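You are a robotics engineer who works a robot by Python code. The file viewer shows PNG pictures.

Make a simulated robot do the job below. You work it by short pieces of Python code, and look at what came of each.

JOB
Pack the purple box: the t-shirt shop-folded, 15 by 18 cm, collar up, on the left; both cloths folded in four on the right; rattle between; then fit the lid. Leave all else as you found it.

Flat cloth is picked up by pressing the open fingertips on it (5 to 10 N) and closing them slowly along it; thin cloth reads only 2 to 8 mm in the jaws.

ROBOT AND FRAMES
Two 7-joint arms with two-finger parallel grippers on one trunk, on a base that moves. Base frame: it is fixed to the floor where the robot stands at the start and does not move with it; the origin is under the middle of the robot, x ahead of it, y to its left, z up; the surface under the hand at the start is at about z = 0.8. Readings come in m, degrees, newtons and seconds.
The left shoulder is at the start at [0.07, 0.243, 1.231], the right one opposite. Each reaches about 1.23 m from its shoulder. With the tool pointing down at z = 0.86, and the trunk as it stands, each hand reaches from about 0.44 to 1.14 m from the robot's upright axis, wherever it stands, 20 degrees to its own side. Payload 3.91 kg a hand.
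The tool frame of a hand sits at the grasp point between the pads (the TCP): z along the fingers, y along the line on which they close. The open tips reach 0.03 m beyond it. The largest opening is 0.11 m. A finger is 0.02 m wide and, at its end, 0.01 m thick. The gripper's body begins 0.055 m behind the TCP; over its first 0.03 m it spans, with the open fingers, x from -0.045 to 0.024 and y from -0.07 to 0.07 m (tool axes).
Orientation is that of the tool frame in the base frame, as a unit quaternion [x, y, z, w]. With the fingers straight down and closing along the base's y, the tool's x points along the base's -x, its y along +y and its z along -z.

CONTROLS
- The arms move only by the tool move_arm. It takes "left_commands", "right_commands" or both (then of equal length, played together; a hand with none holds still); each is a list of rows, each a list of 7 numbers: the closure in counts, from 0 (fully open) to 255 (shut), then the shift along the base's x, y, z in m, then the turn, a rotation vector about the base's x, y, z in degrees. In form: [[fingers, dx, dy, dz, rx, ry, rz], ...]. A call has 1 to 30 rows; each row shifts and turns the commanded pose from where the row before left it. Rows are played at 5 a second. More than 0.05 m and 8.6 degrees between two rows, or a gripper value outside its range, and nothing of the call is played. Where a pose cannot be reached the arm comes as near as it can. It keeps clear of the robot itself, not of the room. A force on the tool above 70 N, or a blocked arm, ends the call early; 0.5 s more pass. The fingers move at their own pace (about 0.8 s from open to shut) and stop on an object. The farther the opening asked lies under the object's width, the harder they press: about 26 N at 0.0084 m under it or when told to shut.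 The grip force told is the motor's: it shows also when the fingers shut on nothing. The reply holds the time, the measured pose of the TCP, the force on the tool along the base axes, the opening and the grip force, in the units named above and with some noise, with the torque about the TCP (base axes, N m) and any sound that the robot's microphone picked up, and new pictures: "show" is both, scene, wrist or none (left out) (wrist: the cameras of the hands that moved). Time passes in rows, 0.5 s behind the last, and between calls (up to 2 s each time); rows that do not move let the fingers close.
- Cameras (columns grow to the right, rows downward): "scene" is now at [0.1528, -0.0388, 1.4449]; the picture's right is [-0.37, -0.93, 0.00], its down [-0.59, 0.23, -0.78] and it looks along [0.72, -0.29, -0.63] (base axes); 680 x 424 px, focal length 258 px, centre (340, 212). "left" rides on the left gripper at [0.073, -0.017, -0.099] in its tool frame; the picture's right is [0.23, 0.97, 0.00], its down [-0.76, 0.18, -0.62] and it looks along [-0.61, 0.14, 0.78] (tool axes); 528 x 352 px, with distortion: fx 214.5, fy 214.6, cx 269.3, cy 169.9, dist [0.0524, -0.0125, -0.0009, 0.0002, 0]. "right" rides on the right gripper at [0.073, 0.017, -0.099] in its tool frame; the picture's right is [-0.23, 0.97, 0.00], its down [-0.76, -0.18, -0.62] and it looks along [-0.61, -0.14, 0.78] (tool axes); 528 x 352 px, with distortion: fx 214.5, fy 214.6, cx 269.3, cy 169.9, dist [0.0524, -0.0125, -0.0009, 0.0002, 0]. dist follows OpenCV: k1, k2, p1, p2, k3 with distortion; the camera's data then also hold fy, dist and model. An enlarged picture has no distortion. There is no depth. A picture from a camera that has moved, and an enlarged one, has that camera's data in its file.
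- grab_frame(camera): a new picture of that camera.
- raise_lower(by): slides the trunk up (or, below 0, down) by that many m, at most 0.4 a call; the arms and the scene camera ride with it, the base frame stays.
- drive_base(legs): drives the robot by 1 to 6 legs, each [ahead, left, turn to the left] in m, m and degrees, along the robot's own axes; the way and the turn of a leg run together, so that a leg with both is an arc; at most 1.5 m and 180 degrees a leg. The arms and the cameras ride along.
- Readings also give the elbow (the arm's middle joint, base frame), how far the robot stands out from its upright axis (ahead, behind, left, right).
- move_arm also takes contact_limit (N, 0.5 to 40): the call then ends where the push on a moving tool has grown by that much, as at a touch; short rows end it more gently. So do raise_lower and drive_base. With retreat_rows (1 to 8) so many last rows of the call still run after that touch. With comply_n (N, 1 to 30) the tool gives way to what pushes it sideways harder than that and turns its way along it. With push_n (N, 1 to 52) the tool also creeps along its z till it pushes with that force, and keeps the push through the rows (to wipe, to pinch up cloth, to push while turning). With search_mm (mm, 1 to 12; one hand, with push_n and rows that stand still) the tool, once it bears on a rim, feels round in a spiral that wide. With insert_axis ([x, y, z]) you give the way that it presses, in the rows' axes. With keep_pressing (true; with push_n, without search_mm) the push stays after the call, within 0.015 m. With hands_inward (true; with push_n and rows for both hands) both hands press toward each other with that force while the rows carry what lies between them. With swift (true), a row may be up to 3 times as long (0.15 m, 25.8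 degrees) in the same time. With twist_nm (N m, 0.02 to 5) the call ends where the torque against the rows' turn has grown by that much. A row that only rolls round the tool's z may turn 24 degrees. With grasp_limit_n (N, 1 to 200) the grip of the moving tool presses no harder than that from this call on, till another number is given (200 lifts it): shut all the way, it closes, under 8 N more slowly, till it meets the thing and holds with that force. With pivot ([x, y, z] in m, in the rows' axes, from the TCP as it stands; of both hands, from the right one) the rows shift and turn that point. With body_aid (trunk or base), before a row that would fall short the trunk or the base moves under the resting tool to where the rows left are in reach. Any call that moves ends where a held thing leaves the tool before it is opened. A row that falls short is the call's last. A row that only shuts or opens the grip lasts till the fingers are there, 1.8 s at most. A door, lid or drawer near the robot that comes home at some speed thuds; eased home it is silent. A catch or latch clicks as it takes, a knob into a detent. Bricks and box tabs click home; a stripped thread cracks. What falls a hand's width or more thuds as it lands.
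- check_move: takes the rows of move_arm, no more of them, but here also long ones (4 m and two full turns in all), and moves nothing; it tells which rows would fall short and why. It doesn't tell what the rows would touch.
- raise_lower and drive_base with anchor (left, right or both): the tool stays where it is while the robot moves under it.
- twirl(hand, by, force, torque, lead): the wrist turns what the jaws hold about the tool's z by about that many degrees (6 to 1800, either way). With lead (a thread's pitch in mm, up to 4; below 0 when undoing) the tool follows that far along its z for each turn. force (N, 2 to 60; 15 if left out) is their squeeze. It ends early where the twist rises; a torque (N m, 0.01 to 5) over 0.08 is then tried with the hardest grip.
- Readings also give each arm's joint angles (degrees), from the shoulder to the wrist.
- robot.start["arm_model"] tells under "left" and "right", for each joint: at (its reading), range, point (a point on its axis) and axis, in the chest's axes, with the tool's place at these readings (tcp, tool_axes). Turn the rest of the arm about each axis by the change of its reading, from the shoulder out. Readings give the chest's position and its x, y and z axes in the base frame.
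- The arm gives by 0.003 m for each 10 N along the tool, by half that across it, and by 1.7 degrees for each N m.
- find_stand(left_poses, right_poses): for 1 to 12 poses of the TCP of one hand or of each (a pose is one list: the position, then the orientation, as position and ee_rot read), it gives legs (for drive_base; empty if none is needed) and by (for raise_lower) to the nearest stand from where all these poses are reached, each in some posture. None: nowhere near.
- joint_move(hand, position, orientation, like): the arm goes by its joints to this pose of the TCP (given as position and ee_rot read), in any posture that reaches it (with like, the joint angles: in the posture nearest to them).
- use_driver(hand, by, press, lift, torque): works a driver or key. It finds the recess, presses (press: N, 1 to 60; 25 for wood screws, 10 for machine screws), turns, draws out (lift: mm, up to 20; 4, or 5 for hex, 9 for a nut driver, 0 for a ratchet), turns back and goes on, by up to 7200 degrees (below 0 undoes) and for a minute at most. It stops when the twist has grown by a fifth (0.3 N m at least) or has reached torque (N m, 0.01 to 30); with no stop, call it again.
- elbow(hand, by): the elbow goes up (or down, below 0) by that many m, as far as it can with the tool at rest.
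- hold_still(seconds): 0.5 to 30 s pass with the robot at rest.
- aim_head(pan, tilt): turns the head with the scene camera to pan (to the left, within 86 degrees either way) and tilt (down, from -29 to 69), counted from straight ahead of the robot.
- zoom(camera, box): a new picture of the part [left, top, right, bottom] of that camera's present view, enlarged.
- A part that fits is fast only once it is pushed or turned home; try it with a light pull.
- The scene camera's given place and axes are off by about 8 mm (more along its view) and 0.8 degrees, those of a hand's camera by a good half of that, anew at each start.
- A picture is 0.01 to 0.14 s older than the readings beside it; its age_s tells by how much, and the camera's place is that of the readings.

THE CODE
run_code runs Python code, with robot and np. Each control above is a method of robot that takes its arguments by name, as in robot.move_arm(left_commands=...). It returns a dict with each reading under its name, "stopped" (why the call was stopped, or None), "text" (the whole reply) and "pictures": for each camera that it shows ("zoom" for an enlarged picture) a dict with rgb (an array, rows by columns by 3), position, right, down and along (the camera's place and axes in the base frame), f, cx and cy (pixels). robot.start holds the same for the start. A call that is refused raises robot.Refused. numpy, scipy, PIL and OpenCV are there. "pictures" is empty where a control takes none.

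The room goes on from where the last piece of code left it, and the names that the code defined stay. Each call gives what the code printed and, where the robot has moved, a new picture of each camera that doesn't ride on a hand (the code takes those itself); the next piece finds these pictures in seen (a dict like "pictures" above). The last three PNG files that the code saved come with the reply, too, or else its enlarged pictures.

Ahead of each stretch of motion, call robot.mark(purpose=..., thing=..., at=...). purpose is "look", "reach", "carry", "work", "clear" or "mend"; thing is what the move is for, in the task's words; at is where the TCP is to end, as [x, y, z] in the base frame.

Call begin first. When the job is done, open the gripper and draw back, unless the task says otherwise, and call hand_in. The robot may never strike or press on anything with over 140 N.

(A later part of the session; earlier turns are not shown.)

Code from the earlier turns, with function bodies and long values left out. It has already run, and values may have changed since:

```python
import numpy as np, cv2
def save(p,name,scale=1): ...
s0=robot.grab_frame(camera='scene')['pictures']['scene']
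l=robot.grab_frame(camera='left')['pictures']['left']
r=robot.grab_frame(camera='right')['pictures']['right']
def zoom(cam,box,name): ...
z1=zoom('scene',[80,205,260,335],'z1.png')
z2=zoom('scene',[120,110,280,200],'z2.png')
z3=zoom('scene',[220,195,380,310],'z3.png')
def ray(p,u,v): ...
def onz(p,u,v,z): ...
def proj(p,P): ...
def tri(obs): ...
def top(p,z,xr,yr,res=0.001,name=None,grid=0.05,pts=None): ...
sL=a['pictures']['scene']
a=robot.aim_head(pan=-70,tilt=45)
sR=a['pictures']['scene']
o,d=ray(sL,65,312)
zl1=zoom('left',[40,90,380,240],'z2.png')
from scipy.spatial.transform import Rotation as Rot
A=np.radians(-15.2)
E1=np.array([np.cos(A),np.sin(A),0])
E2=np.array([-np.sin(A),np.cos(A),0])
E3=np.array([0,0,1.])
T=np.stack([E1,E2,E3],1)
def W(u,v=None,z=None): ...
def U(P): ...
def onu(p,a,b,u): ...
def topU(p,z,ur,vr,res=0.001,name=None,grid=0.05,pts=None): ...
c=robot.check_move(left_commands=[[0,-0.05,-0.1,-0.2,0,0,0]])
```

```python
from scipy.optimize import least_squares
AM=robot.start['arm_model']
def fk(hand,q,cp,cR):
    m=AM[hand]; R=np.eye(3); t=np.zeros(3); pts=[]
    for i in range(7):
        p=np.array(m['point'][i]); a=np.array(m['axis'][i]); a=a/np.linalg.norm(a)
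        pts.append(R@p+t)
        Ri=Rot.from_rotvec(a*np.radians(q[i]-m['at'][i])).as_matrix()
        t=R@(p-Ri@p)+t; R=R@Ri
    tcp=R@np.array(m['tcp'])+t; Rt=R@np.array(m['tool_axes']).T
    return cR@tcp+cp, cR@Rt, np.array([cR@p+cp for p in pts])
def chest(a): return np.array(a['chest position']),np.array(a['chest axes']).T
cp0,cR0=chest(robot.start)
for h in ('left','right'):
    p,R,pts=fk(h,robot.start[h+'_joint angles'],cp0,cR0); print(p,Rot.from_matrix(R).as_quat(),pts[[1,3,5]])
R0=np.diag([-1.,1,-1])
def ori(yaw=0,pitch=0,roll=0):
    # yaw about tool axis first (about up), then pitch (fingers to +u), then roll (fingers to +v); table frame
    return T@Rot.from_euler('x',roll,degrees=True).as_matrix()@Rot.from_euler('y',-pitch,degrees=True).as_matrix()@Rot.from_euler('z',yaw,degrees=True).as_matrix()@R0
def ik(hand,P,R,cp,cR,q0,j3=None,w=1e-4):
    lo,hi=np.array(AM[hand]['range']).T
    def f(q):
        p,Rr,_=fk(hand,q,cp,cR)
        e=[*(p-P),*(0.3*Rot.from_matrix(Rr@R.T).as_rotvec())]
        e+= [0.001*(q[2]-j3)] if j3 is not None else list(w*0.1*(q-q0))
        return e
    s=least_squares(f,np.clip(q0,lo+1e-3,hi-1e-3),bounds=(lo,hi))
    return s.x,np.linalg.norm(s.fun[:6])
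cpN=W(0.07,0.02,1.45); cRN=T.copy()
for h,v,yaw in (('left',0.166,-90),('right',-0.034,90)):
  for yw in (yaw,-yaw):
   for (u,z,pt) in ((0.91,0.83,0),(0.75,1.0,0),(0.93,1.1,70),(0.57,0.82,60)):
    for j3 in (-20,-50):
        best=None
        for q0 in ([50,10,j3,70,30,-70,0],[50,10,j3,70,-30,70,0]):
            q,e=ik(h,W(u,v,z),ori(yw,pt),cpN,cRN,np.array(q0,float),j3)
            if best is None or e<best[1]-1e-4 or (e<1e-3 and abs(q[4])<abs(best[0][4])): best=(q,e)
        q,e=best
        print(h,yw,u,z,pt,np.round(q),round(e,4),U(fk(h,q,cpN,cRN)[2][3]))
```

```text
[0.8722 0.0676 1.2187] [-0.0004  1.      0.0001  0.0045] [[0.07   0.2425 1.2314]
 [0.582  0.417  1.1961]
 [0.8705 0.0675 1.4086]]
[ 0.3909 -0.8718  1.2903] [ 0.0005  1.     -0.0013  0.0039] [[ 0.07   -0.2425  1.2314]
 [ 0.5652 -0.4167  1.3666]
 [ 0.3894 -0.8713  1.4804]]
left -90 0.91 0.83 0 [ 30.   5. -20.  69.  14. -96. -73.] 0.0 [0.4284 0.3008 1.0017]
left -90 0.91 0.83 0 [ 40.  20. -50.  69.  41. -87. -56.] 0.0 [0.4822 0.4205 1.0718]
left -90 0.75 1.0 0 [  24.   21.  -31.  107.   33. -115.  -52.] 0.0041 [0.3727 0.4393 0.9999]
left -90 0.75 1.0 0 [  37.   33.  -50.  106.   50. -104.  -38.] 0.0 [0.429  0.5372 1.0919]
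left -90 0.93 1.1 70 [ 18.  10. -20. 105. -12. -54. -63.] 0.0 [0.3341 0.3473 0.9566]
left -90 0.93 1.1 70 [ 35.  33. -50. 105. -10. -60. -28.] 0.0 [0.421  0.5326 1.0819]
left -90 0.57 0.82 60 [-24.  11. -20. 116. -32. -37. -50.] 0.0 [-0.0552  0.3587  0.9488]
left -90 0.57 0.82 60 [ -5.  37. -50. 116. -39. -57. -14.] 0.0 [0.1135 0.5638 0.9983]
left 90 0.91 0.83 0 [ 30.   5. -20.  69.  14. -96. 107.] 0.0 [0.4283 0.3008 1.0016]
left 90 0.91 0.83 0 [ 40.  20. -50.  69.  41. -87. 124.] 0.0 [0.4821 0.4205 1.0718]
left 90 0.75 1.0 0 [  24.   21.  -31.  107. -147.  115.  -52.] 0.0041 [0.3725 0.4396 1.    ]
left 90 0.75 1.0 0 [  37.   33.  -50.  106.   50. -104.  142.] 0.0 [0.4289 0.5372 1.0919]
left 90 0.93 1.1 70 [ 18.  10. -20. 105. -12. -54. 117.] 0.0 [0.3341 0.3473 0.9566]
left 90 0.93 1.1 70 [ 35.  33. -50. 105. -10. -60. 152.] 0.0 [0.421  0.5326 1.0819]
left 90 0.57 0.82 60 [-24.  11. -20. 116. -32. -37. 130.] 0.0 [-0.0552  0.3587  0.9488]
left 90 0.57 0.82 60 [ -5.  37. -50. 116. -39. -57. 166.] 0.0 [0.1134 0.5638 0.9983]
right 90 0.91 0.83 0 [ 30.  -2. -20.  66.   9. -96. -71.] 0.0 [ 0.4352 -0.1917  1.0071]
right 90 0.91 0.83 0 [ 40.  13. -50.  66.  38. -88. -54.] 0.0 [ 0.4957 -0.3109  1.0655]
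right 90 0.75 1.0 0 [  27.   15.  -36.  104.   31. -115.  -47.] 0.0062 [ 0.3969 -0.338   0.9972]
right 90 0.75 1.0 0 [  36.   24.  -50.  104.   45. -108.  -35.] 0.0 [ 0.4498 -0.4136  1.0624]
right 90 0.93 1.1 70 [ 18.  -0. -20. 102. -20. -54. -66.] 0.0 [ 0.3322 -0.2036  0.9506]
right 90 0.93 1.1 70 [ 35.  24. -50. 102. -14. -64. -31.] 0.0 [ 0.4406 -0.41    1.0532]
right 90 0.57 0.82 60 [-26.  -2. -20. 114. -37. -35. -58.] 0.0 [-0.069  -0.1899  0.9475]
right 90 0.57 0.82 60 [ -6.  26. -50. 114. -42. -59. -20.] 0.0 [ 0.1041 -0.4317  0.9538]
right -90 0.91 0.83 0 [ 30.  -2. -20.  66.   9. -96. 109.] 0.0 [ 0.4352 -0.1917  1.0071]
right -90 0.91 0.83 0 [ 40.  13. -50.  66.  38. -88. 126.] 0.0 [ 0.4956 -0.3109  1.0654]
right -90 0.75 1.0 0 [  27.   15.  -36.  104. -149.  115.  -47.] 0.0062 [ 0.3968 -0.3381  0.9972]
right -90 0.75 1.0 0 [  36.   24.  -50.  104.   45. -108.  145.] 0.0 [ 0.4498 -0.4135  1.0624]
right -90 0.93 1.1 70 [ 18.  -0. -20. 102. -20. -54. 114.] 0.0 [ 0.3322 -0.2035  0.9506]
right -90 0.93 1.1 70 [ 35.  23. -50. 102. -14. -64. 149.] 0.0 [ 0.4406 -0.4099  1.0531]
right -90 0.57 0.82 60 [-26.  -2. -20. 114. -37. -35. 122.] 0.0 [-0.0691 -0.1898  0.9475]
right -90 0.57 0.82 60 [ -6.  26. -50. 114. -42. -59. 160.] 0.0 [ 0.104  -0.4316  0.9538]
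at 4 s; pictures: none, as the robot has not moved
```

```python
cp1=cp0+np.array([0,0,0.22])
qR=np.array(robot.start['right_joint angles'])
Rz15=Rot.from_euler('z',15.2,degrees=True).as_matrix()
for yaw in (90,-90,0):
    Pt=Rz15@(W(0.80,-0.12,1.0)-W(0.04,0.02,0)); Rt=Rz15@ori(yaw,15)
    q,e=ik('right',Pt,Rt,cp1,cR0,np.array([40,10,-35,80,30,-90,-yaw*0.7]),-35)
    print(yaw,U(Pt),np.round(q),e)
    for s in np.linspace(0,1,9):
        p,R,pts=fk('right',qR+(q-qR)*s,cp1,cR0); print('  tcp',U(p),'wrist',U(pts[5]),'elbow',U(pts[3]))
```

```text
90 [0.7701 0.0642 1.    ] [  29.   23.  -35.  104.   27. -101.  -52.] 5.62346362792168e-09
  tcp [ 0.6058 -0.7388  1.5103] wrist [ 0.6042 -0.7387  1.7004] elbow [ 0.6546 -0.2539  1.5866]
  tcp [ 0.5524 -0.8033  1.6204] wrist [ 0.6149 -0.6879  1.7579] elbow [ 0.6684 -0.2556  1.5113]
  tcp [ 0.5636 -0.772   1.7876] wrist [ 0.6537 -0.6049  1.7952] elbow [ 0.6712 -0.2586  1.4343]
  tcp [ 0.6592 -0.6304  1.9211] wrist [ 0.7111 -0.4967  1.7965] elbow [ 0.6627 -0.2632  1.3565]
  tcp [ 0.8066 -0.4122  1.9344] wrist [ 0.7724 -0.3732  1.7515] elbow [ 0.6423 -0.2701  1.2794]
  tcp [ 0.9372 -0.1831  1.7935] wrist [ 0.8198 -0.2457  1.6579] elbow [ 0.6096 -0.2796  1.2049]
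  tcp [ 0.9854 -0.0093  1.5349] wrist [ 0.8358 -0.1257  1.5216] elbow [ 0.5647 -0.2924  1.1353]
  tcp [0.9233 0.0717 1.2419] wrist [ 0.8061 -0.0239  1.3568] elbow [ 0.508  -0.3087  1.0731]
  tcp [0.7701 0.0642 1.    ] wrist [0.7227 0.0513 1.1836] elbow [ 0.4405 -0.3287  1.0209]
-90 [0.7701 0.0642 1.    ] [  29.   23.  -35.  104.   27. -101.  128.] 1.8979672230448535e-11
  tcp [ 0.6058 -0.7388  1.5103] wrist [ 0.6042 -0.7387  1.7004] elbow [ 0.6546 -0.2539  1.5866]
  tcp [ 0.5524 -0.8033  1.6204] wrist [ 0.615  -0.6879  1.7579] elbow [ 0.6684 -0.2556  1.5113]
  tcp [ 0.5636 -0.772   1.7876] wrist [ 0.6537 -0.6048  1.7952] elbow [ 0.6712 -0.2586  1.4342]
  tcp [ 0.6592 -0.6304  1.9211] wrist [ 0.7111 -0.4967  1.7965] elbow [ 0.6626 -0.2632  1.3564]
  tcp [ 0.8067 -0.4122  1.9343] wrist [ 0.7724 -0.3732  1.7515] elbow [ 0.6422 -0.27    1.2794]
  tcp [ 0.9373 -0.1831  1.7935] wrist [ 0.8198 -0.2457  1.6578] elbow [ 0.6096 -0.2796  1.2049]
  tcp [ 0.9854 -0.0094  1.5349] wrist [ 0.8357 -0.1257  1.5216] elbow [ 0.5647 -0.2923  1.1353]
  tcp [0.9233 0.0717 1.2419] wrist [ 0.806  -0.0239  1.3568] elbow [ 0.5079 -0.3087  1.073 ]
  tcp [0.7701 0.0642 1.    ] wrist [0.7227 0.0513 1.1836] elbow [ 0.4404 -0.3286  1.0209]
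0 [0.7701 0.0642 1.    ] [  29.   23.  -35.  104.   27. -101.   38.] 3.818310906186162e-09
  tcp [ 0.6058 -0.7388  1.5103] wrist [ 0.6042 -0.7387  1.7004] elbow [ 0.6546 -0.2539  1.5866]
  tcp [ 0.5524 -0.8033  1.6204] wrist [ 0.6149 -0.6879  1.7579] elbow [ 0.6684 -0.2556  1.5113]
  tcp [ 0.5636 -0.772   1.7876] wrist [ 0.6537 -0.6049  1.7952] elbow [ 0.6712 -0.2586  1.4342]
  tcp [ 0.6592 -0.6304  1.9211] wrist [ 0.7111 -0.4967  1.7965] elbow [ 0.6626 -0.2632  1.3564]
  tcp [ 0.8066 -0.4122  1.9343] wrist [ 0.7724 -0.3732  1.7515] elbow [ 0.6422 -0.2701  1.2794]
  tcp [ 0.9372 -0.1831  1.7935] wrist [ 0.8198 -0.2457  1.6579] elbow [ 0.6096 -0.2796  1.2049]
  tcp [ 0.9854 -0.0094  1.5349] wrist [ 0.8357 -0.1257  1.5216] elbow [ 0.5647 -0.2924  1.1353]
  tcp [0.9233 0.0717 1.2419] wrist [ 0.806  -0.0239  1.3568] elbow [ 0.5079 -0.3087  1.0731]
  tcp [0.7701 0.0642 1.    ] wrist [0.7227 0.0513 1.1836] elbow [ 0.4404 -0.3287  1.0209]
at 4 s; pictures: none, as the robot has not moved
```

```python
from scipy.optimize import minimize
def fkU(h,q,cp,cR):
    p,R,pts=fk(h,q,cp,cR); return U(p),T.T@R,U(pts)
DOOR_A=np.array([0.52,-0.602]);DOOR_B=np.array([-0.21,-0.43])
def segd(p,a,b):
    t=np.clip((p-a)@(b-a)/((b-a)@(b-a)),0,1); return np.linalg.norm(p-a-t*(b-a))
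def roomclear(h,q,cp,cR):
    p,R,pts=fkU(h,q,cp,cR)
    sph=[(p+0.02*R[:,2],0.07),(p-0.08*R[:,2],0.10),(pts[5],0.055),(pts[3],0.06)]
    for s in (0.25,0.5,0.75): sph+=[(pts[3]+(pts[5]-pts[3])*s,0.05),(pts[1]+(pts[3]-pts[1])*s,0.07)]
    m=9
    for c,r in sph:
        m=min(m,1.018-c[0]-r,0.613-c[1]-r,c[1]+0.88-r,segd(c[:2],DOOR_A,DOOR_B)-r)
        if c[0]>0.5: m=min(m,c[2]-r-0.87)
    return m
def legs(qa,qb,cp,cR,n=9):
    P=np.array([fkU('right',qa+(qb-qa)*s,cp,cR)[0] for s in np.linspace(0,1,n)])
    dev=max(segd(p,P[0],P[-1]) for p in P); L=np.linalg.norm(np.diff(P,axis=0),axis=1).sum()
    cl=min(roomclear('right',qa+(qb-qa)*s,cp,cR) for s in np.linspace(0.12,1,n))
    return P,dev,L,cl
cp1=cp0+np.array([0,0,0.2])
Pt=Rz15@(W(0.76,-0.14,0.98)-W(0.04,0.02,0)); Rt=Rz15@ori(90,25)
qE,e=ik('right',Pt,Rt,cp1,cR0,np.array([40,10,-35,80,30,-90,-60.]),-30); print(qE,U(Pt))
def cost(qm):
    P1,d1,L1,c1=legs(qR,qm,cp1,cR0);P2,d2,L2,c2=legs(qm,qE,cp1,cR0)
    return L1+L2+10*(max(0,d1-0.15)+max(0,d2-0.15)+max(0,0.035-c1)+max(0,0.05-c2)+max(0,min(P1[0,2],P1[-1,2])-0.03-P1[:,2].min())+max(0,min(P2[0,2],P2[-1,2])-0.03-P2[:,2].min()))+0.0005*(np.abs(qm-qR).sum()+np.abs(qm-qE).sum())
lo,hi=np.array(AM['right']['range']).T
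best=None
for q0 in ([40,10,30,100,60,20,0],[50,20,50,110,100,60,20],[20,10,10,110,40,-20,0]):
    s=minimize(cost,np.array(q0,float),method='Powell',bounds=list(zip(lo+5,hi-5)),options=dict(maxfev=1200,xtol=0.5,ftol=1e-3))
    print(np.round(s.x),s.fun,legs(qR,s.x,cp1,cR0)[1:],legs(s.x,qE,cp1,cR0)[1:])
    if best is None or s.fun<best.fun: best=s
qM=best.x
print(legs(qR,qM,cp1,cR0)[0],legs(qM,qE,cp1,cR0)[0])
```

```text
[ 19.5414  23.4433 -30.     112.5806  17.2643 -95.2637 -54.6372] [0.7368 0.0344 0.98  ]
[ -8.   2.  30. 121.  56.  20. -34.] 1.7820621845670723 (np.float64(0.05345687933495597), np.float64(0.506877193978966), np.float64(0.03537488714924794)) (np.float64(0.14726137280935506), np.float64(0.6520174915633492), np.float64(0.021874690463579705))
[-19.  14.  19. 119.  68.  45. -46.] 1.7740234052419321 (np.float64(0.060089138047447525), np.float64(0.5461725841233571), np.float64(0.035021304996692704)) (np.float64(0.10810406977868388), np.float64(0.6082160164551156), np.float64(0.021874690463579705))
[-13.  -3.  34. 127.  67.  -0. -46.] 1.7816035183374783 (np.float64(0.06299749503915666), np.float64(0.5501769704325286), np.float64(0.03503056179480926)) (np.float64(0.1176694467665231), np.float64(0.5928345752533476), np.float64(0.021874690463579705))
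[[ 0.6058 -0.7388  1.4903]
 [ 0.5819 -0.754   1.4703]
 [ 0.572  -0.7539  1.4686]
 [ 0.5821 -0.7353  1.4706]
 [ 0.6101 -0.6982  1.4601]
 [ 0.6465 -0.645   1.4241]
 [ 0.676  -0.5804  1.3561]
 [ 0.6818 -0.5102  1.2582]
 [ 0.6499 -0.44    1.1417]] [[ 0.6499 -0.44    1.1417]
 [ 0.7177 -0.3302  1.1432]
 [ 0.7607 -0.2183  1.1341]
 [ 0.7808 -0.1159  1.1134]
 [ 0.7834 -0.0332  1.0828]
 [ 0.775   0.0231  1.0472]
 [ 0.7622  0.0509  1.0133]
 [ 0.7491  0.0526  0.9888]
 [ 0.7368  0.0344  0.98  ]]
at 4 s; pictures: none, as the robot has not moved
```

```python
LAST={}
def st(a,full=False):
    LAST.clear(); LAST.update(a)
    print('t',a['t'],'stopped',a['stopped'])
    for h in ('left','right'):
        print(' ',h,'U',U(a[h+'_position']),'F',U(a[h+'_wrist_force']).round(1),'open',a[h+'_opening'],'grip',a[h+'_finger_force'],'elb',U(a[h+'_elbow']).round(3),'q',np.round(a[h+'_joint angles']).astype(int))
    ex=[ln for ln in a['text'].split('\n') if not ln.startswith(('t:','left_','right_','trunk','robot x','stands','chest','head'))]
    if ex: print('  ',ex)
    return a
robot.mark(purpose='reach',thing='t-shirt',at=[0.72,-0.16,0.98])
a=st(robot.raise_lower(by=0.2))
cp1,cR1=chest(a); print(cp1,cR1)
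qM=np.array([-19,14,19,119,68,45,-46.])
off=np.array(a['right_position'])-fk('right',a['right_joint angles'],cp1,cR1)[0]; print(off)
p,R,_=fk('right',qM,cp1,cR1)
a=st(robot.joint_move(hand='right',position=(p+off).tolist(),orientation=Rot.from_matrix(R).as_quat().tolist(),like=qM.tolist()))
p,R,_=fk('right',qE,cp1,cR1)
a=st(robot.joint_move(hand='right',position=(p+off).tolist(),orientation=Rot.from_matrix(R).as_quat().tolist(),like=qE.tolist()))
```

```text
t 7.1 stopped None
  left U [0.8378 0.2947 1.4079] F [-0.2  0.  -0.2] open 0.11 grip 0.0 elb [0.451 0.556 1.395] q [  84   22  -60   82   79 -116   55]
  right U [ 0.6208 -0.7379  1.4823] F [0.2 0.1 0. ] open 0.11 grip 0.1 elb [ 0.655 -0.254  1.566] q [104  15  72  97  75 102  65]
[ 0.0155 -0.0037  1.4304] [[ 0.9999  0.      0.0108]
 [ 0.      1.     -0.0026]
 [-0.0108  0.0026  0.9999]]
[ 0.0135 -0.0035 -0.0067]
Traceback (most recent call last):
  File "code10", line 17, in <module>
    a=st(robot.joint_move(hand='right',position=(p+off).tolist(),orientation=Rot.from_matrix(R).as_quat().tolist(),like=qM.tolist()))
         ~~~~~~~~~~~~~~~~^^^^^^^^^^^^^^^^^^^^^^^^^^^^^^^^^^^^^^^^^^^^^^^^^^^^^^^^^^^^^^^^^^^^^^^^^^^^^^^^^^^^^^^^^^^^^^^^^^^^^^^^^^^
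Refused: it found no way there; nothing moved
at 7 s; pictures: scene
```

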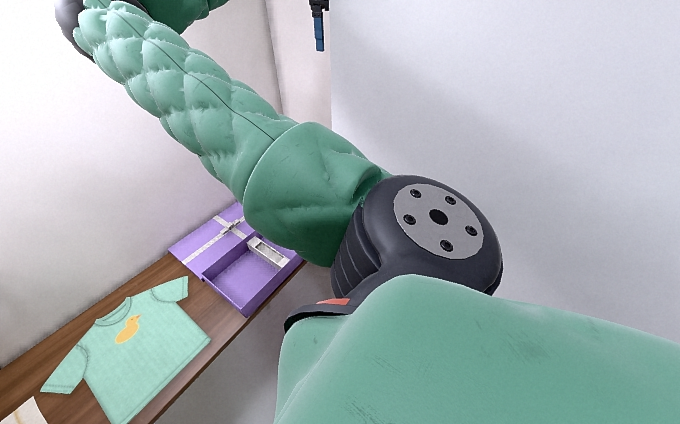

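```python
def cost(qm):
    P1,d1,L1,c1=legs(qR,qm,cp1,cR1,7);P2,d2,L2,c2=legs(qm,qE,cp1,cR1,7)
    return L1+L2+10*(max(0,d1-0.14)+max(0,d2-0.14)+max(0,0.05-c1)+max(0,0.02-c2)+max(0,min(P1[0,2],P1[-1,2])-0.02-P1[:,2].min())+max(0,min(P2[0,2],P2[-1,2])-0.02-P2[:,2].min()))+0.0005*(np.abs(qm-qR).sum()+np.abs(qm-qE).sum())
cands=[]
for j1min in (5,15,30):
    lo2=lo+5;hi2=hi-5;lo2[0]=j1min;lo2[1]=2;lo2[5]=18;hi2[3]=118
    s=minimize(cost,np.array([j1min+5,5,30,110,60,30,-30.]),method='Powell',bounds=list(zip(lo2,hi2)),options=dict(maxfev=1500,xtol=0.5,ftol=1e-3))
    print(np.round(s.x),s.fun,np.array(legs(qR,s.x,cp1,cR1)[1:]),np.array(legs(s.x,qE,cp1,cR1)[1:]),fkU('right',s.x,cp1,cR1)[0],fkU('right',s.x,cp1,cR1)[2][3])
    cands.append(s.x)
s1=seen['scene']; save(s1,'s.png',2)
zoom('scene',[140,180,320,330],'z1.png');
```

```text
[  5.  14.  12. 110.  43.  32. -54.] 1.6813558335752528 [0.136  0.7246 0.0419] [0.1429 0.5726 0.0215] [ 0.8173 -0.308   1.2648] [ 0.2521 -0.33    0.9148]
[ 15.  10.  16. 107.  40.  30. -55.] 2.005710230851429 [0.1332 0.6744 0.0452] [0.174  0.6628 0.0165] [ 0.8538 -0.3241  1.3369] [ 0.329  -0.2673  0.9283]
[ 30.   2.  15. 108.  57.  26.   1.] 2.440835835519067 [0.1414 0.6678 0.0507] [0.209  0.7792 0.0193] [ 0.8801 -0.2796  1.4742] [ 0.4337 -0.1664  0.9825]
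at 7 s; pictures: s.png, z1.png
```

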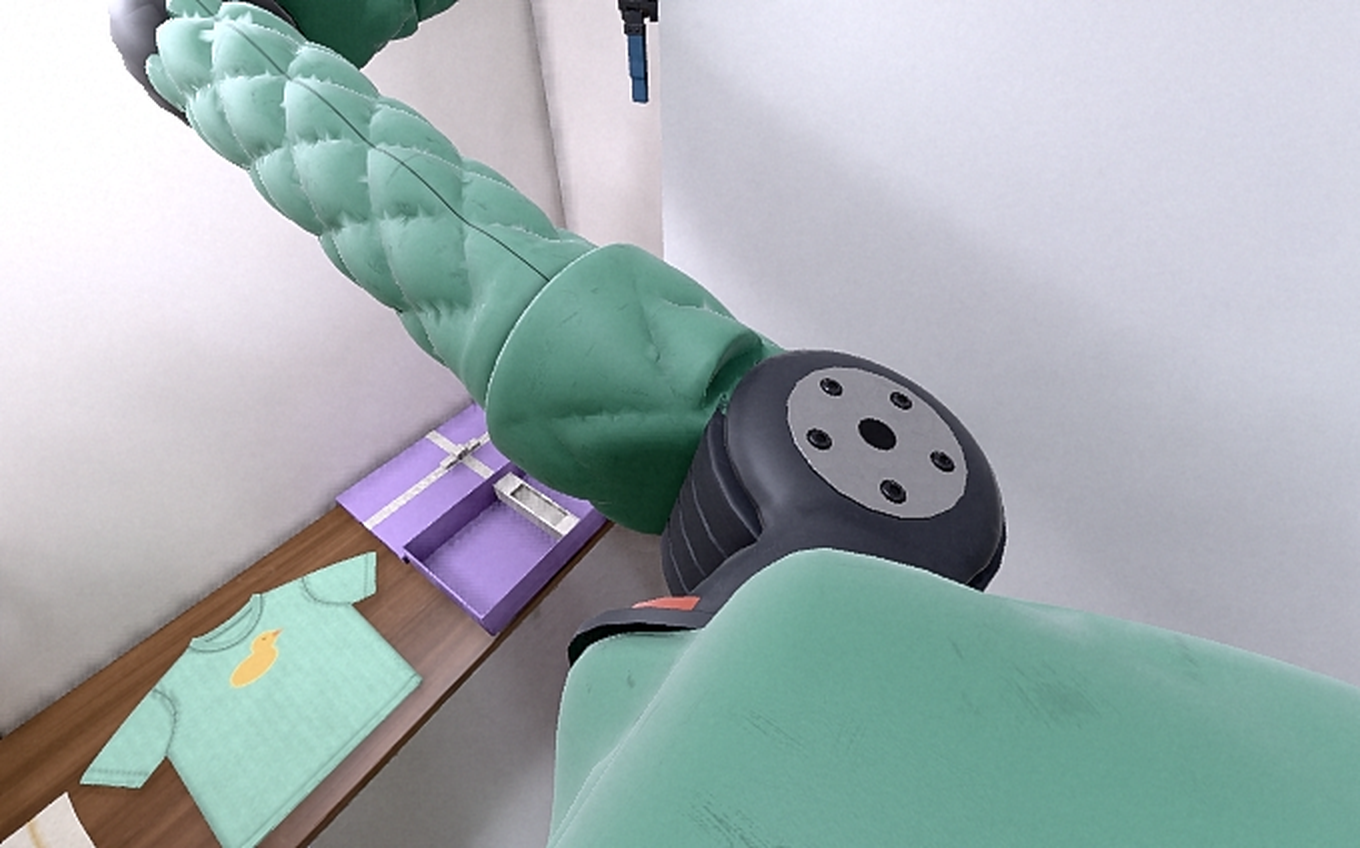

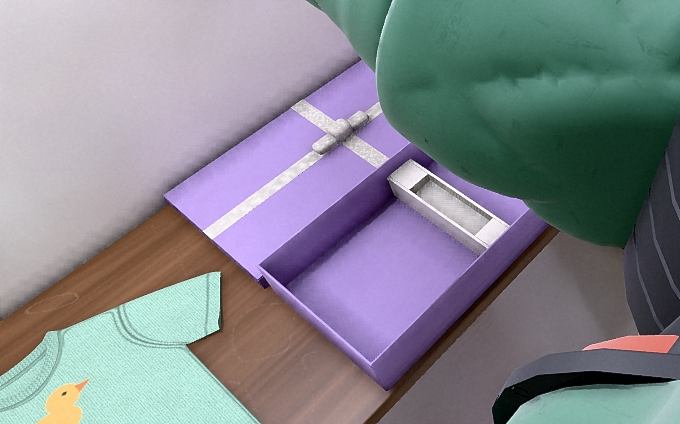

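```python
def jm(hand,q):
    cp,cR=chest(LAST); off=np.array(LAST[hand+'_position'])-fk(hand,LAST[hand+'_joint angles'],cp,cR)[0]
    p,R,_=fk(hand,q,cp,cR)
    return st(robot.joint_move(hand=hand,position=(p+off).tolist(),orientation=Rot.from_matrix(R).as_quat().tolist(),like=list(map(float,q))))
try:
    a=jm('right',cands[0])
    a=jm('right',qE)
except robot.Refused as e: print('refused',e)
```

```text
refused it found no way there; nothing moved
at 7 s; pictures: scene
```

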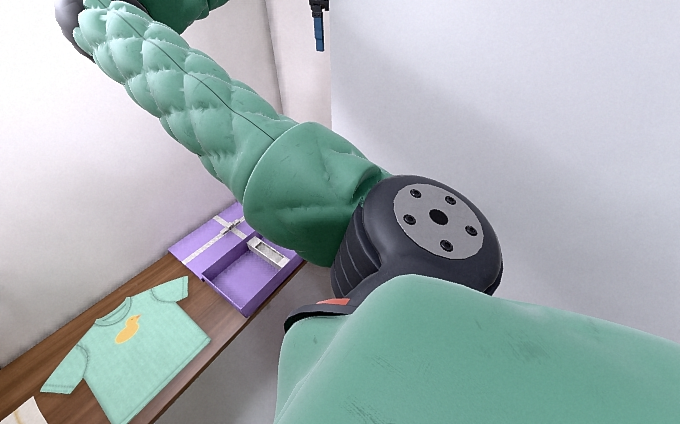

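```python
robot.mark(purpose='reach',thing='t-shirt',at=W(0.925,0.085,1.41).tolist())
a=st(robot.drive_base(legs=[[0.042,0.015,-15.2]],anchor='right'))
print(a['robot x, y, heading'])
```

```text
t 9.8 stopped None
  left U [0.9247 0.0861 1.4086] F [-0.  -0.2 -0.2] open 0.11 grip 0.0 elb [0.621 0.439 1.396] q [  84   22  -60   82   79 -116   55]
  right U [ 0.6213 -0.7371  1.4828] F [ 0.1  0.3 -0.1] open 0.11 grip 0.0 elb [ 0.638 -0.254  1.548] q [101   0  74  96  77 104  66]
[0.0427, 0.0106, -15.3]
at 10 s; pictures: scene
```

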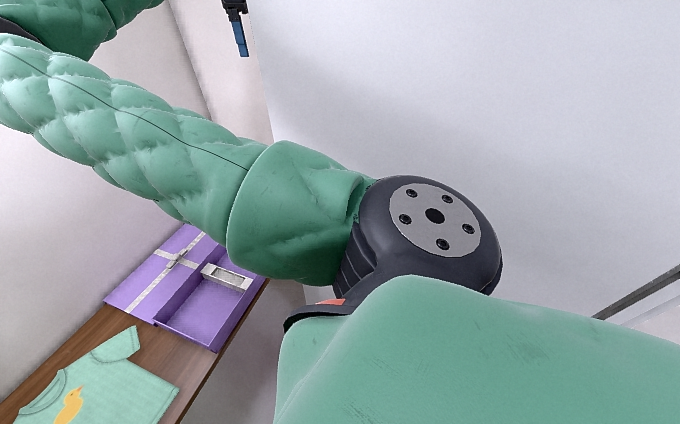

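```python
cp1,cR1=chest(LAST); qR=np.array(LAST['right_joint angles'])
qE,e=ik('right',W(0.76,-0.10,0.98),ori(90,25),cp1,cR1,np.array([20,10,-35,100,20,-90,-60.]),-30); print(qE,e)
lo2=lo+5;hi2=hi-5;lo2[0]=0;lo2[1]=0;lo2[5]=18;hi2[3]=120
s=minimize(cost,np.array([5,3,15,110,45,30,-50.]),method='Powell',bounds=list(zip(lo2,hi2)),options=dict(maxfev=1500,xtol=0.5,ftol=1e-3))
qM=s.x
print(np.round(s.x),s.fun,np.array(legs(qR,s.x,cp1,cR1)[1:]),np.array(legs(s.x,qE,cp1,cR1)[1:]),fkU('right',s.x,cp1,cR1)[0],fkU('right',s.x,cp1,cR1)[2][3])
robot.mark(purpose='reach',thing='t-shirt',at=W(0.76,-0.10,0.98).tolist())
if legs(qR,s.x,cp1,cR1)[3]>0.03:
  try:
    a=jm('right',qM)
    a=jm('right',qE)
  except robot.Refused as e: print('refused',e)
```

```text
[ 19.0915  18.4848 -30.     112.1692  12.8939 -97.2358 -55.6326] 2.1572698049139446e-14
[  0.   0.  -2. 110.  35.  31.  15.] 1.5403537672937384 [0.0957 0.7563 0.0395] [0.1292 0.3969 0.0219] [ 0.7603 -0.2504  1.1591] [ 0.1517 -0.2227  0.8907]
refused it found no way there; nothing moved
at 10 s; pictures: scene
```

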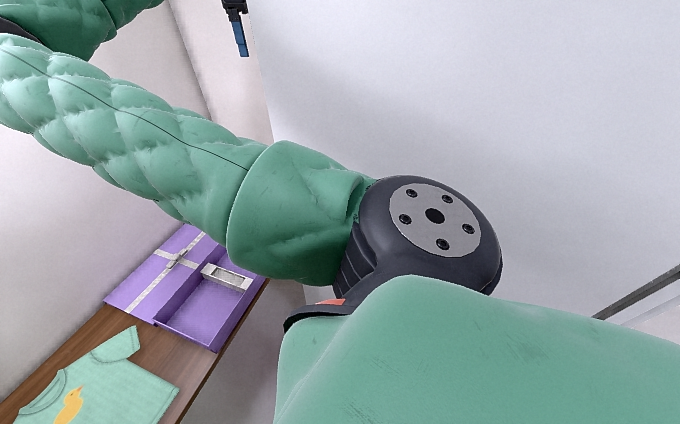

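```python
from scipy.interpolate import PchipInterpolator, CubicSpline
from scipy.spatial.transform import RotationSpline, Slerp
def cur(h): return np.array(LAST[h+'_position']),Rot.from_quat(LAST[h+'_ee_rot']).as_matrix()
GR={'left':0,'right':0}
def cnt(op): return float(np.clip(255*(1-op/0.11),0,255))
def dense(h,vias,start=None,N=400,ts=None):
    # vias: list of (P base, R or None, grip or None)
    p,R=start if start else cur(h); Ps=[p];Rs=[R];Gs=[GR[h]]
    for v in vias:
        Ps.append(np.array(v[0],float) if v[0] is not None else Ps[-1]);Rs.append(v[1] if len(v)>1 and v[1] is not None else Rs[-1]);Gs.append(v[2] if len(v)>2 and v[2] is not None else Gs[-1])
    Ps=np.array(Ps);RR=Rot.from_matrix(np.array(Rs))
    d=np.array([max(np.linalg.norm(Ps[i+1]-Ps[i])/0.05,np.degrees((RR[i+1]*RR[i].inv()).magnitude())/8.6,1e-2) for i in range(len(vias))])
    return Ps,RR,np.array(Gs,float),d
def plan(paths,step=0.04,rstep=7.5,ease=True,nmin=2):
    D={h:dense(h,v) for h,v in paths.items()}
    same=len({len(v) for v in paths.values()})==1
    if same: dd=np.max([D[h][3] for h in D],0)
    F={}
    for h,(Ps,RR,Gs,d) in D.items():
        t=np.r_[0,np.cumsum(dd if same else d)];t/=t[-1]
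        F[h]=(PchipInterpolator(t,U(Ps)),Slerp(t,RR),t,Gs)
    for n in range(nmin,200):
        s=np.linspace(0,1,n+1)
        if ease and n>=4:
            w=np.ones(n);w[0]=0.55;w[-1]=0.4
            if n>=8: w[1]=0.9;w[-2]=0.75
            s=np.r_[0,np.cumsum(w)]/w.sum()
        s=np.clip(s,0,1); out={};ok=True
        for h,(fp,fr,t,Gs) in F.items():
            P=fp(s)@T.T;Rr=fr(s);dp=np.diff(P,axis=0);dr=np.degrees((Rr[1:]*Rr[:-1].inv()).as_rotvec())
            if np.linalg.norm(dp,axis=1).max()>step or np.linalg.norm(dr,axis=1).max()>rstep: ok=False;break
            g=np.interp(s[1:],t,Gs)
            out[h]=np.c_[np.round(g),dp,dr].tolist()
        if ok: return out
def chk(rows):
    n=len(next(iter(rows.values())))
    k=int(np.ceil(n/30)); r2={}
    for h,r in rows.items():
        r=np.array(r); o=[]
        for i in range(0,n,k):
            b=r[i:i+k]; Rr=Rot.identity()
            for x in b: Rr=Rot.from_rotvec(np.radians(x[4:]))*Rr
            o.append([b[-1,0],*b[:,1:4].sum(0),*np.degrees(Rr.as_rotvec())])
        r2[h+'_commands']=o
    t=robot.check_move(**r2)['text']; print(n,'rows:',t); return t.startswith('every row is in reach')
def run(rows,show='none',**kw):
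    n=len(next(iter(rows.values()))); k=int(np.ceil(n/30)); m=int(np.ceil(n/k))
    for i in range(0,n,m):
        a=robot.move_arm(**{h+'_commands':r[i:i+m] for h,r in rows.items()},show=show if i+m>=n else 'none',**kw)
        for h,r in rows.items(): GR[h]=r[i:i+m][-1][0]
        st(a)
        if a['stopped']: break
    return a
off=np.array(LAST['right_position'])-fk('right',qR,cp1,cR1)[0]
rows=plan({'right':[(W(0.70,-0.58,1.36),ori(0,10,-15)),(W(0.75,-0.36,1.2),ori(0,35,-20))]});chk(rows)
rows=plan({'right':[(W(0.70,-0.58,1.36),ori(15,0,0)),(W(0.74,-0.36,1.15),ori(15,0,0))]});chk(rows)
rows=plan({'right':[(W(0.70,-0.58,1.36),ori(15,0,0)),(W(0.76,-0.10,0.98),ori(15,0,0))]});chk(rows)
print(robot.find_stand(right_poses=[[*W(0.76,-0.10,0.98),*Rot.from_matrix(ori(90,25)).as_quat()]]))
```

```text
14 rows: right hand would fall short: row 11, 12, 13, 14 (row 11: the arm would meet the robot's body; short by 0.034 m and 3.0 degrees; another posture of the arm reaches the last pose; with body_aid the robot looks for a place from which the rows are in reach)
15 rows: right hand would fall short: row 15 (row 15: the arm would meet the robot's body; short by 0.011 m and 0.0 degrees; another posture of the arm reaches the last pose; with body_aid the robot looks for a place from which the rows are in reach)
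23 rows: right hand would fall short: row 14, 15, 16, 17, 18, 19, 20, 21, 22, 23 (row 14: the arm would meet the robot's body; short by 0.035 m and 0.0 degrees; another posture of the arm reaches the last pose; with body_aid the robot looks for a place from which the rows are in reach)
{'stopped': None, 'text': 'legs: []\nby: 0.0', 'legs': [], 'by': 0.0, 'pictures': {}}
at 10 s; pictures: scene
```

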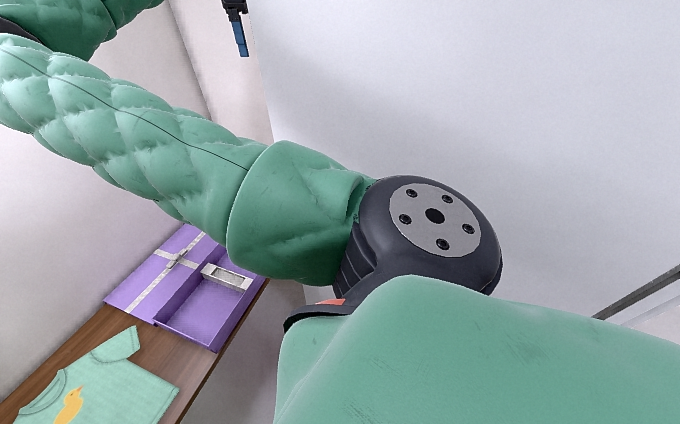

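```python
rows=plan({'right':[(W(0.71,-0.60,1.37),ori(15,0,0)),(W(0.77,-0.46,1.24),ori(20,0,0))]})
if chk(rows):
    run(rows)
    try: a=jm('right',qE)
    except robot.Refused as e: print('refused',e)
```

```text
12 rows: every row is in reach
t 15.0 stopped None
  left U [0.9238 0.0886 1.4084] F [-0.2  0.   0. ] open 0.11 grip 0.1 elb [0.621 0.439 1.395] q [  84   22  -60   82   79 -116   55]
  right U [ 0.7676 -0.4587  1.2426] F [ 0.   0.  -0.1] open 0.11 grip 0.0 elb [ 0.559 -0.073  1.696] q [123 -19 131 106  64  57  92]
   ["right joints allow a turn about the tool's z of: [0.0, -280.0]"]
refused it found no way there; nothing moved
at 15 s; pictures: scene
```

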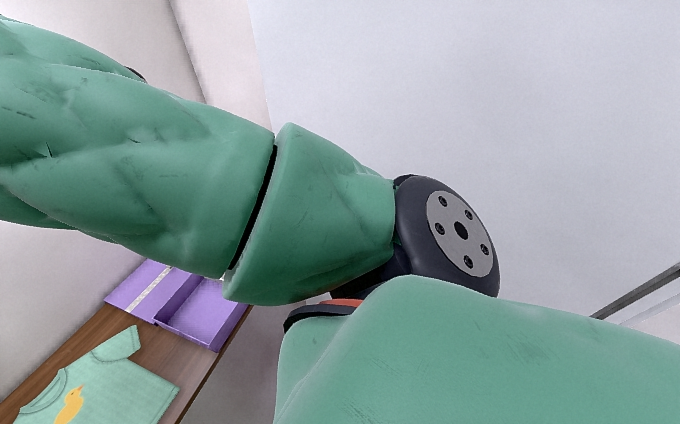

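```python
cp1,cR1=chest(LAST); qR=np.array(LAST['right_joint angles'])
p,R,pts=fk('right',qR,cp1,cR1); print(U(p),U(pts[3]),U(LAST['right_position']),np.degrees(Rot.from_matrix(R@cur('right')[1].T).as_rotvec()))
print(robot.joint_move.__doc__)
try:
    a=st(robot.joint_move(hand='right',position=LAST['right_position'],orientation=LAST['right_ee_rot'],like=LAST['right_joint angles']))
except robot.Refused as e: print('refused',e)
```

```text
[ 0.7565 -0.4556  1.2516] [ 0.5617 -0.0685  1.6957] [ 0.7676 -0.4587  1.2426] [-0.2893 -0.4991 -0.0103]
None
refused it found no way there; nothing moved
at 15 s; pictures: scene
```

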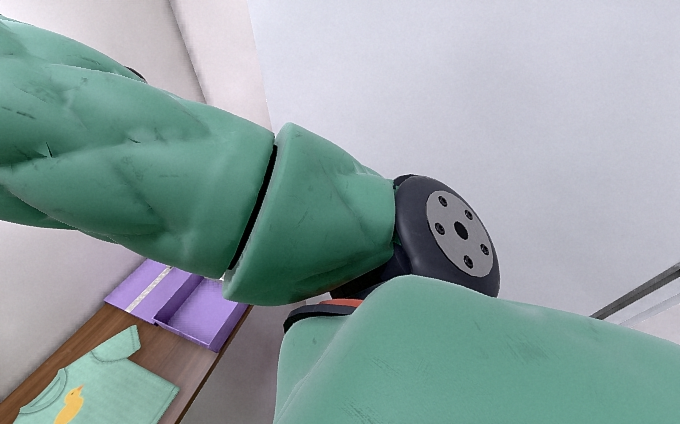

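```python
robot.mark(purpose='reach',thing='t-shirt',at=W(0.84,0.10,1.0).tolist())
a=robot.aim_head(pan=0,tilt=52)
rows=plan({'left':[(W(0.86,0.07,1.25),ori(-25,0,0),cnt(0.09)),(W(0.84,0.10,1.0),ori(-80,0,0),cnt(0.04))]})
if chk(rows): run(rows)
```

```text
15 rows: every row is in reach
t 21.2 stopped None
  left U [0.8386 0.0994 1.0016] F [ 0.   0.  -0.1] open 0.039 grip 0.1 elb [0.561 0.518 1.275] q [ 71  32 -88  93  73 -82 -18]
  right U [ 0.768  -0.4581  1.2427] F [ 0.  -0.1  0.2] open 0.11 grip 0.0 elb [ 0.559 -0.073  1.695] q [123 -19 130 106  64  57  92]
   ["left joints allow a turn about the tool's z of: [150.0, -220.0]"]
at 21 s; pictures: scene
```

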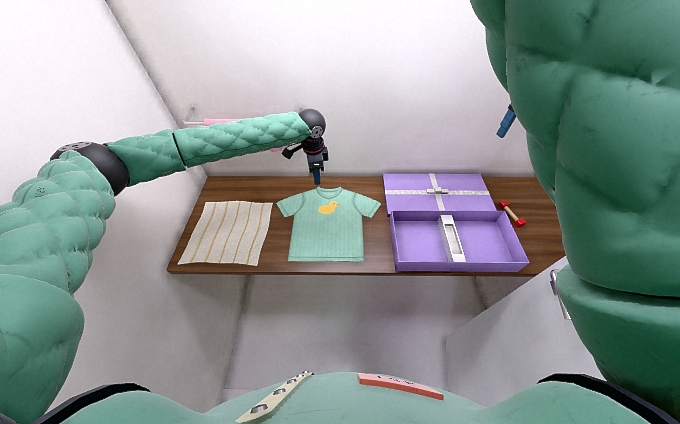

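```python
s2=seen['scene']
zb=zoom('scene',[375,165,545,280],'z1.png')
zc=zoom('scene',[160,175,390,280],'z2.png')
zh=zoom('scene',[500,240,620,340],'z3.png')
zbow=zoom('scene',[405,170,475,210],'zb.png')
zrat=zoom('scene',[480,190,550,235],'zr.png')
zdiv=zoom('scene',[410,205,500,275],'zd.png')
```

```text
at 21 s; pictures: zb.png, zr.png, zd.png
```

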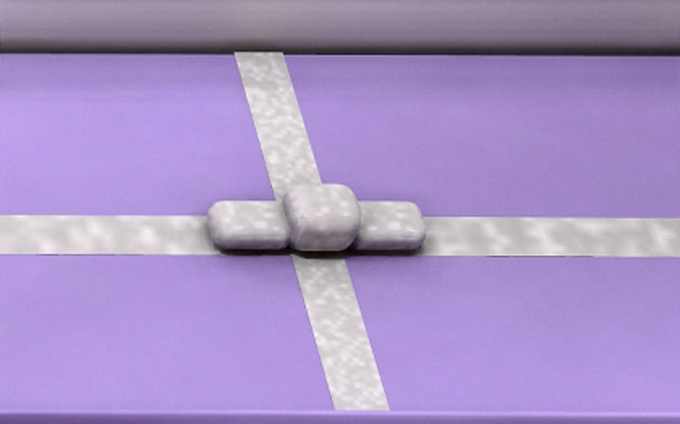

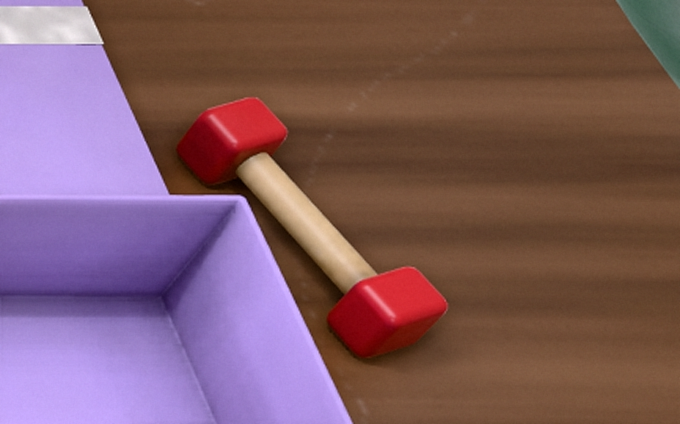

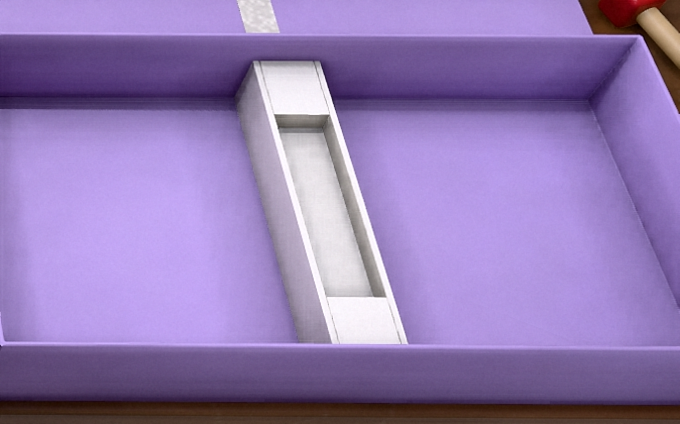

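View /workdir/runs/start0/z1.png

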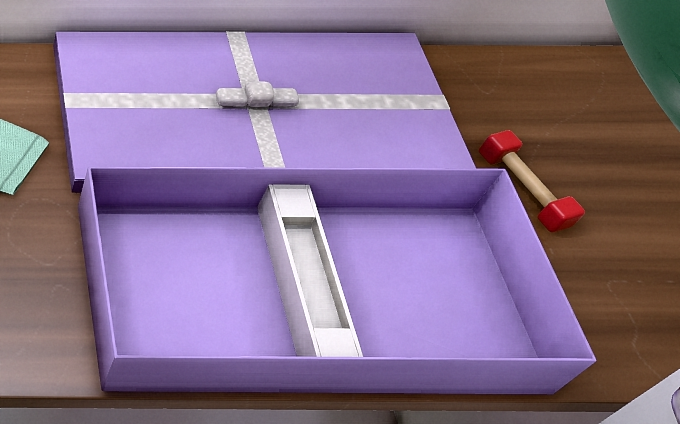

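View /workdir/runs/start0/z3.png

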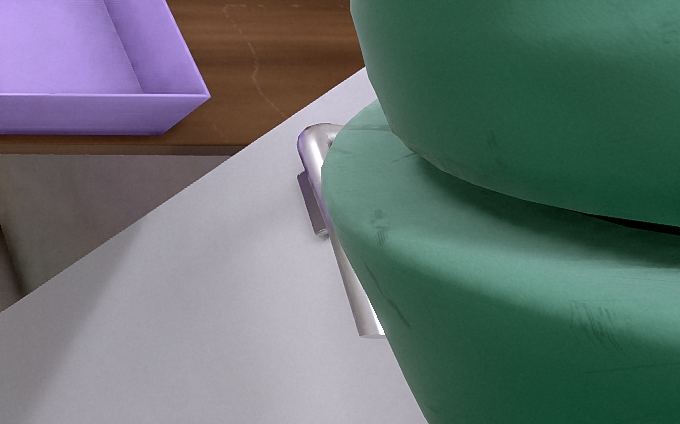

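```python
for uv in ((300,150),(372,335)):
    o,d=ray(zh,*uv);o=U(o);d=U(d)
    n=np.array([0.229,0.973,0]);c=n@np.array([0.52,-0.602,0])+0.055
    print('handle',o+d*(c-o@n)/(d@n))
cp1,cR1=chest(LAST); qR=np.array(LAST['right_joint angles'])
qE,e=ik('right',W(0.77,-0.16,1.02),ori(80,25),cp1,cR1,np.array([20,10,-35,100,20,-90,-60.]),-35); print(qE,e)
P,dev,L,cl=legs(qR,qE,cp1,cR1);print(P,dev)
lo2=lo+5;hi2=hi-5;lo2[0]=5;lo2[1]=6;lo2[5]=-115;hi2[3]=120
res=[]
for q0 in ([10,8,15,110,45,30,-50.],[10,8,15,110,45,-20,-50.],[40,8,70,110,45,20,0.]):
    s=minimize(cost,np.array(q0),method='Powell',bounds=list(zip(lo2,hi2)),options=dict(maxfev=1500,xtol=0.5,ftol=1e-3))
    print(np.round(s.x),s.fun,np.array(legs(qR,s.x,cp1,cR1)[1:]),np.array(legs(s.x,qE,cp1,cR1)[1:]),fkU('right',s.x,cp1,cR1)[0],fkU('right',s.x,cp1,cR1)[2][3]);res.append(s)
```

```text
handle [ 0.4682 -0.5333  0.9829]
handle [ 0.3543 -0.5065  0.998 ]
[ 25.8648  31.1782 -35.     114.2249  25.859  -95.1383 -38.3314] 6.520863139130983e-11
[[ 0.7564 -0.4555  1.252 ]
 [ 0.6405 -0.7095  1.2981]
 [ 0.5171 -0.8591  1.4559]
 [ 0.4773 -0.8665  1.6702]
 [ 0.5631 -0.7437  1.8318]
 [ 0.7328 -0.5461  1.8377]
 [ 0.8825 -0.3475  1.6543]
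 [ 0.9088 -0.2094  1.3419]
 [ 0.77   -0.16    1.02  ]] 0.67577408042687
[  5.   6.  39. 101.  52.  61. -38.] 4.016917396461258 [ 0.1355  0.6936 -0.0204] [0.2743 0.9523 0.0185] [ 0.5301 -0.7329  1.1642] [ 0.1904 -0.3013  0.9019]
[ 17.   6.  43. 116. -82. -32. -19.] 4.3030788264697835 [ 0.141   0.753  -0.0704] [0.2177 0.8719 0.0185] [ 0.5725 -0.7652  1.3225] [ 0.2926 -0.3026  0.9276]
[ 45.   6.  43.  76.  16. 103.  92.] 4.970575571446948 [0.1428 0.5588 0.0476] [ 0.3543  1.0982 -0.0652] [ 0.6879 -0.6608  1.3397] [ 0.51   -0.3009  1.0732]
at 21 s; pictures: none, as the robot has not moved
```

```python
robot.mark(purpose='reach',thing='t-shirt',at=W(0.77,-0.16,1.02).tolist())
try: a=jm('right',qE)
except robot.Refused as e: print('refused',e)
```

```text
refused it found no way there; nothing moved
at 21 s; pictures: scene
```

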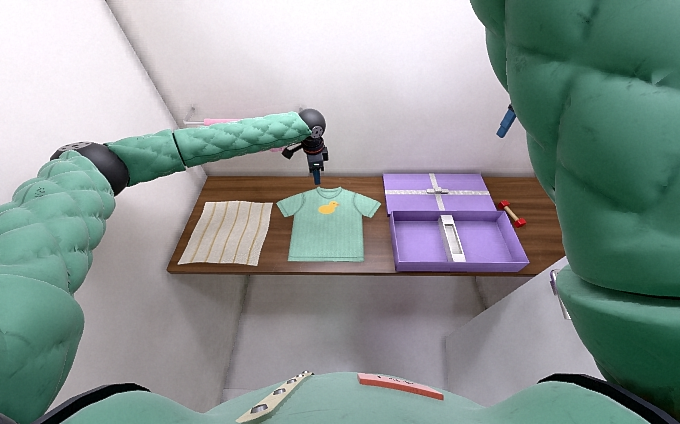

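```python
try:
    a=st(robot.joint_move(hand='right',position=LAST['right_position'],orientation=LAST['right_ee_rot'],like=LAST['right_joint angles']))
except robot.Refused as e: print('refused',e)
for tgt,o in (((0.77,-0.16,1.02),ori(80,25)),((0.9,-0.05,0.85),ori(90,0)),((0.9,-0.05,0.85),ori(0,0)),((0.9,-0.3,0.95),ori(0,0)),((0.85,-0.65,0.95),ori(0,0))):
    chk(plan({'right':[(W(tgt),o)]}))
```

```text
refused it found no way there; nothing moved
11 rows: right hand would fall short: row 4, 5, 6, 7, 8, 9, 10, 11 (row 4: the arm would meet the robot's body; short by 0.029 m and 5.0 degrees; another posture of the arm reaches the last pose; with body_aid the robot looks for a place from which the rows are in reach)
16 rows: right hand would fall short: row 5, 6, 7, 8, 9, 10, 11, 12, 13, 14, 15, 16 (row 5: the arm would meet the robot's body; short by 0.004 m and 0.0 degrees; another posture of the arm reaches the last pose; with body_aid the robot looks for a place from which the rows are in reach)
16 rows: right hand would fall short: row 6, 7, 8, 9, 10, 11, 12, 13, 14, 15, 16 (row 6: the arm would meet the robot's body; short by 0.04 m and 1.0 degrees; another posture of the arm reaches the last pose; with body_aid the robot looks for a place from which the rows are in reach)
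11 rows: every row is in reach
11 rows: every row is in reach
at 21 s; pictures: scene
```

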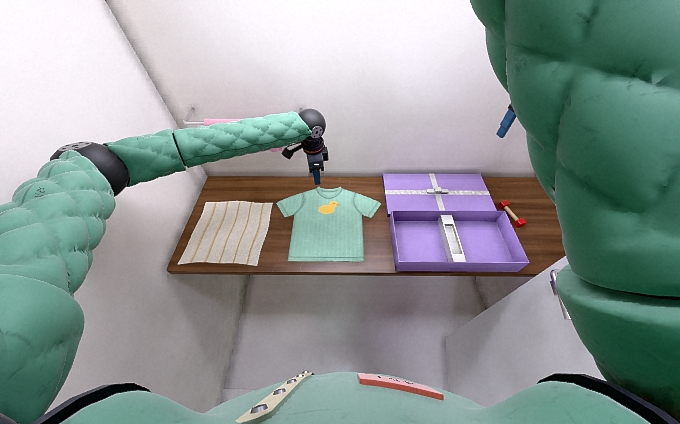

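```python
qL=np.array(LAST['left_joint angles'])
q,e=ik('left',W(0.835,0.11,0.97),ori(-90,0),cp1,cR1,qL,-65);print(q,e,fkU('left',q,cp1,cR1)[2][3])
robot.mark(purpose='reach',thing='t-shirt',at=W(0.846,0.11,0.96).tolist())
try: a=jm('left',q)
except robot.Refused as e: print('refused',e)
```

```text
[ 52.4552  28.0321 -65.      90.0185  57.2255 -94.4773 -36.7293] 4.620186348680666e-09 [0.5115 0.4914 1.141 ]
t 23.0 stopped None
  left U [0.8443 0.1077 0.9616] F [-0.2  0.1 -0.2] open 0.039 grip 0.0 elb [0.511 0.49  1.147] q [ 53  28 -66  90  58 -94 -36]
  right U [ 0.768  -0.4583  1.2426] F [-0.1 -0.1  0. ] open 0.11 grip 0.1 elb [ 0.559 -0.073  1.695] q [123 -19 130 106  64  57  92]
at 23 s; pictures: scene
```

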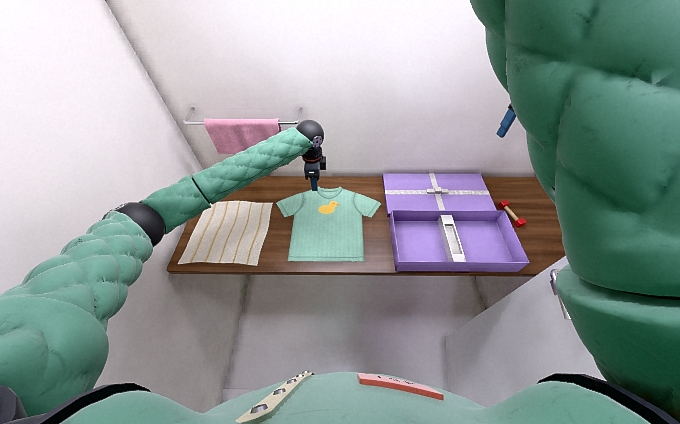

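```python
robot.mark(purpose='mend',thing='right arm posture for the t-shirt',at=W(0.88,-0.62,0.98).tolist())
rows=plan({'right':[(W(0.88,-0.62,0.98),ori(15,20,-10))]})
if chk(rows):
    run(rows)
    a=st(robot.elbow(hand='right',by=-0.6))
```

```text
10 rows: every row is in reach
t 26.1 stopped None
  left U [0.8442 0.1065 0.9617] F [-0.2  0.  -0.1] open 0.039 grip 0.2 elb [0.51 0.49 1.15] q [ 53  28 -66  90  57 -93 -36]
  right U [ 0.8797 -0.6208  0.9795] F [ 0.1  0.1 -0.2] open 0.11 grip 0.1 elb [ 0.651 -0.204  1.448] q [ 94  -5 126  83 106  42  73]
   ["right joints allow a turn about the tool's z of: [100.0, -290.0]"]
Traceback (most recent call last):
  File "code24", line 6, in <module>
    a=st(robot.elbow(hand='right',by=-0.6))
         ~~~~~~~~~~~^^^^^^^^^^^^^^^^^^^^^^
Refused: -0.6 is not a number from -0.4 to 0.4
at 26 s; pictures: scene
```

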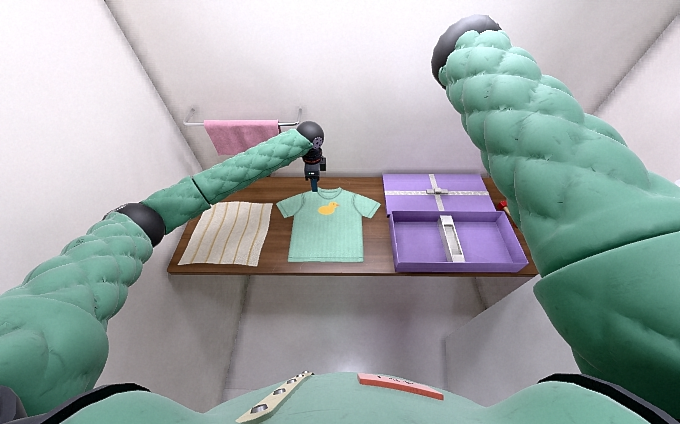

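```python
cp1,cR1=chest(LAST); qR=np.array(LAST['right_joint angles'])
p,R,_=fk('right',qR,cp1,cR1); q=qR.copy()
for j3 in range(120,-10,-15):
    q,e=ik('right',p,R,cp1,cR1,q,j3); print(np.round(q),round(e,4),fkU('right',q,cp1,cR1)[2][3])
a=st(robot.elbow(hand='right',by=-0.4))
```

```text
[ 90.  -8. 120.  83. 110.  47.  75.] 0.0 [ 0.6528 -0.1786  1.412 ]
[ 79. -12. 105.  83. 118.  58.  81.] 0.0 [ 0.6382 -0.1432  1.326 ]
[ 69. -13.  90.  83. 127.  67.  88.] 0.0 [ 0.6112 -0.1319  1.2408]
[ 58. -12.  75.  83. 137.  76.  96.] 0.0 [ 0.5735 -0.1436  1.1598]
[ 48.  -8.  60.  83. 148.  83. 105.] 0.0 [ 0.5262 -0.1795  1.0868]
[ 39.  -1.  45.  83. 160.  89. 117.] 0.0 [ 0.4707 -0.2416  1.0286]
[ 36.   2.  40.  83. 164.  90. 121.] 0.0028 [ 0.453  -0.2655  1.0156]
[ 36.   3.  39.  83. 164.  90. 122.] 0.0066 [ 0.4506 -0.269   1.0141]
[ 35.   3.  38.  83. 164.  90. 123.] 0.0103 [ 0.4483 -0.2725  1.0126]
t 29.4 stopped None
  left U [0.8441 0.1064 0.9617] F [-0.2  0.1 -0.1] open 0.039 grip 0.1 elb [0.511 0.49  1.148] q [ 53  28 -66  90  57 -94 -36]
  right U [ 0.8796 -0.6206  0.9792] F [-0.2 -0.1 -0.3] open 0.11 grip 0.0 elb [ 0.476 -0.234  1.032] q [ 40  -2  47  83 158  88 115]
at 29 s; pictures: scene
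```

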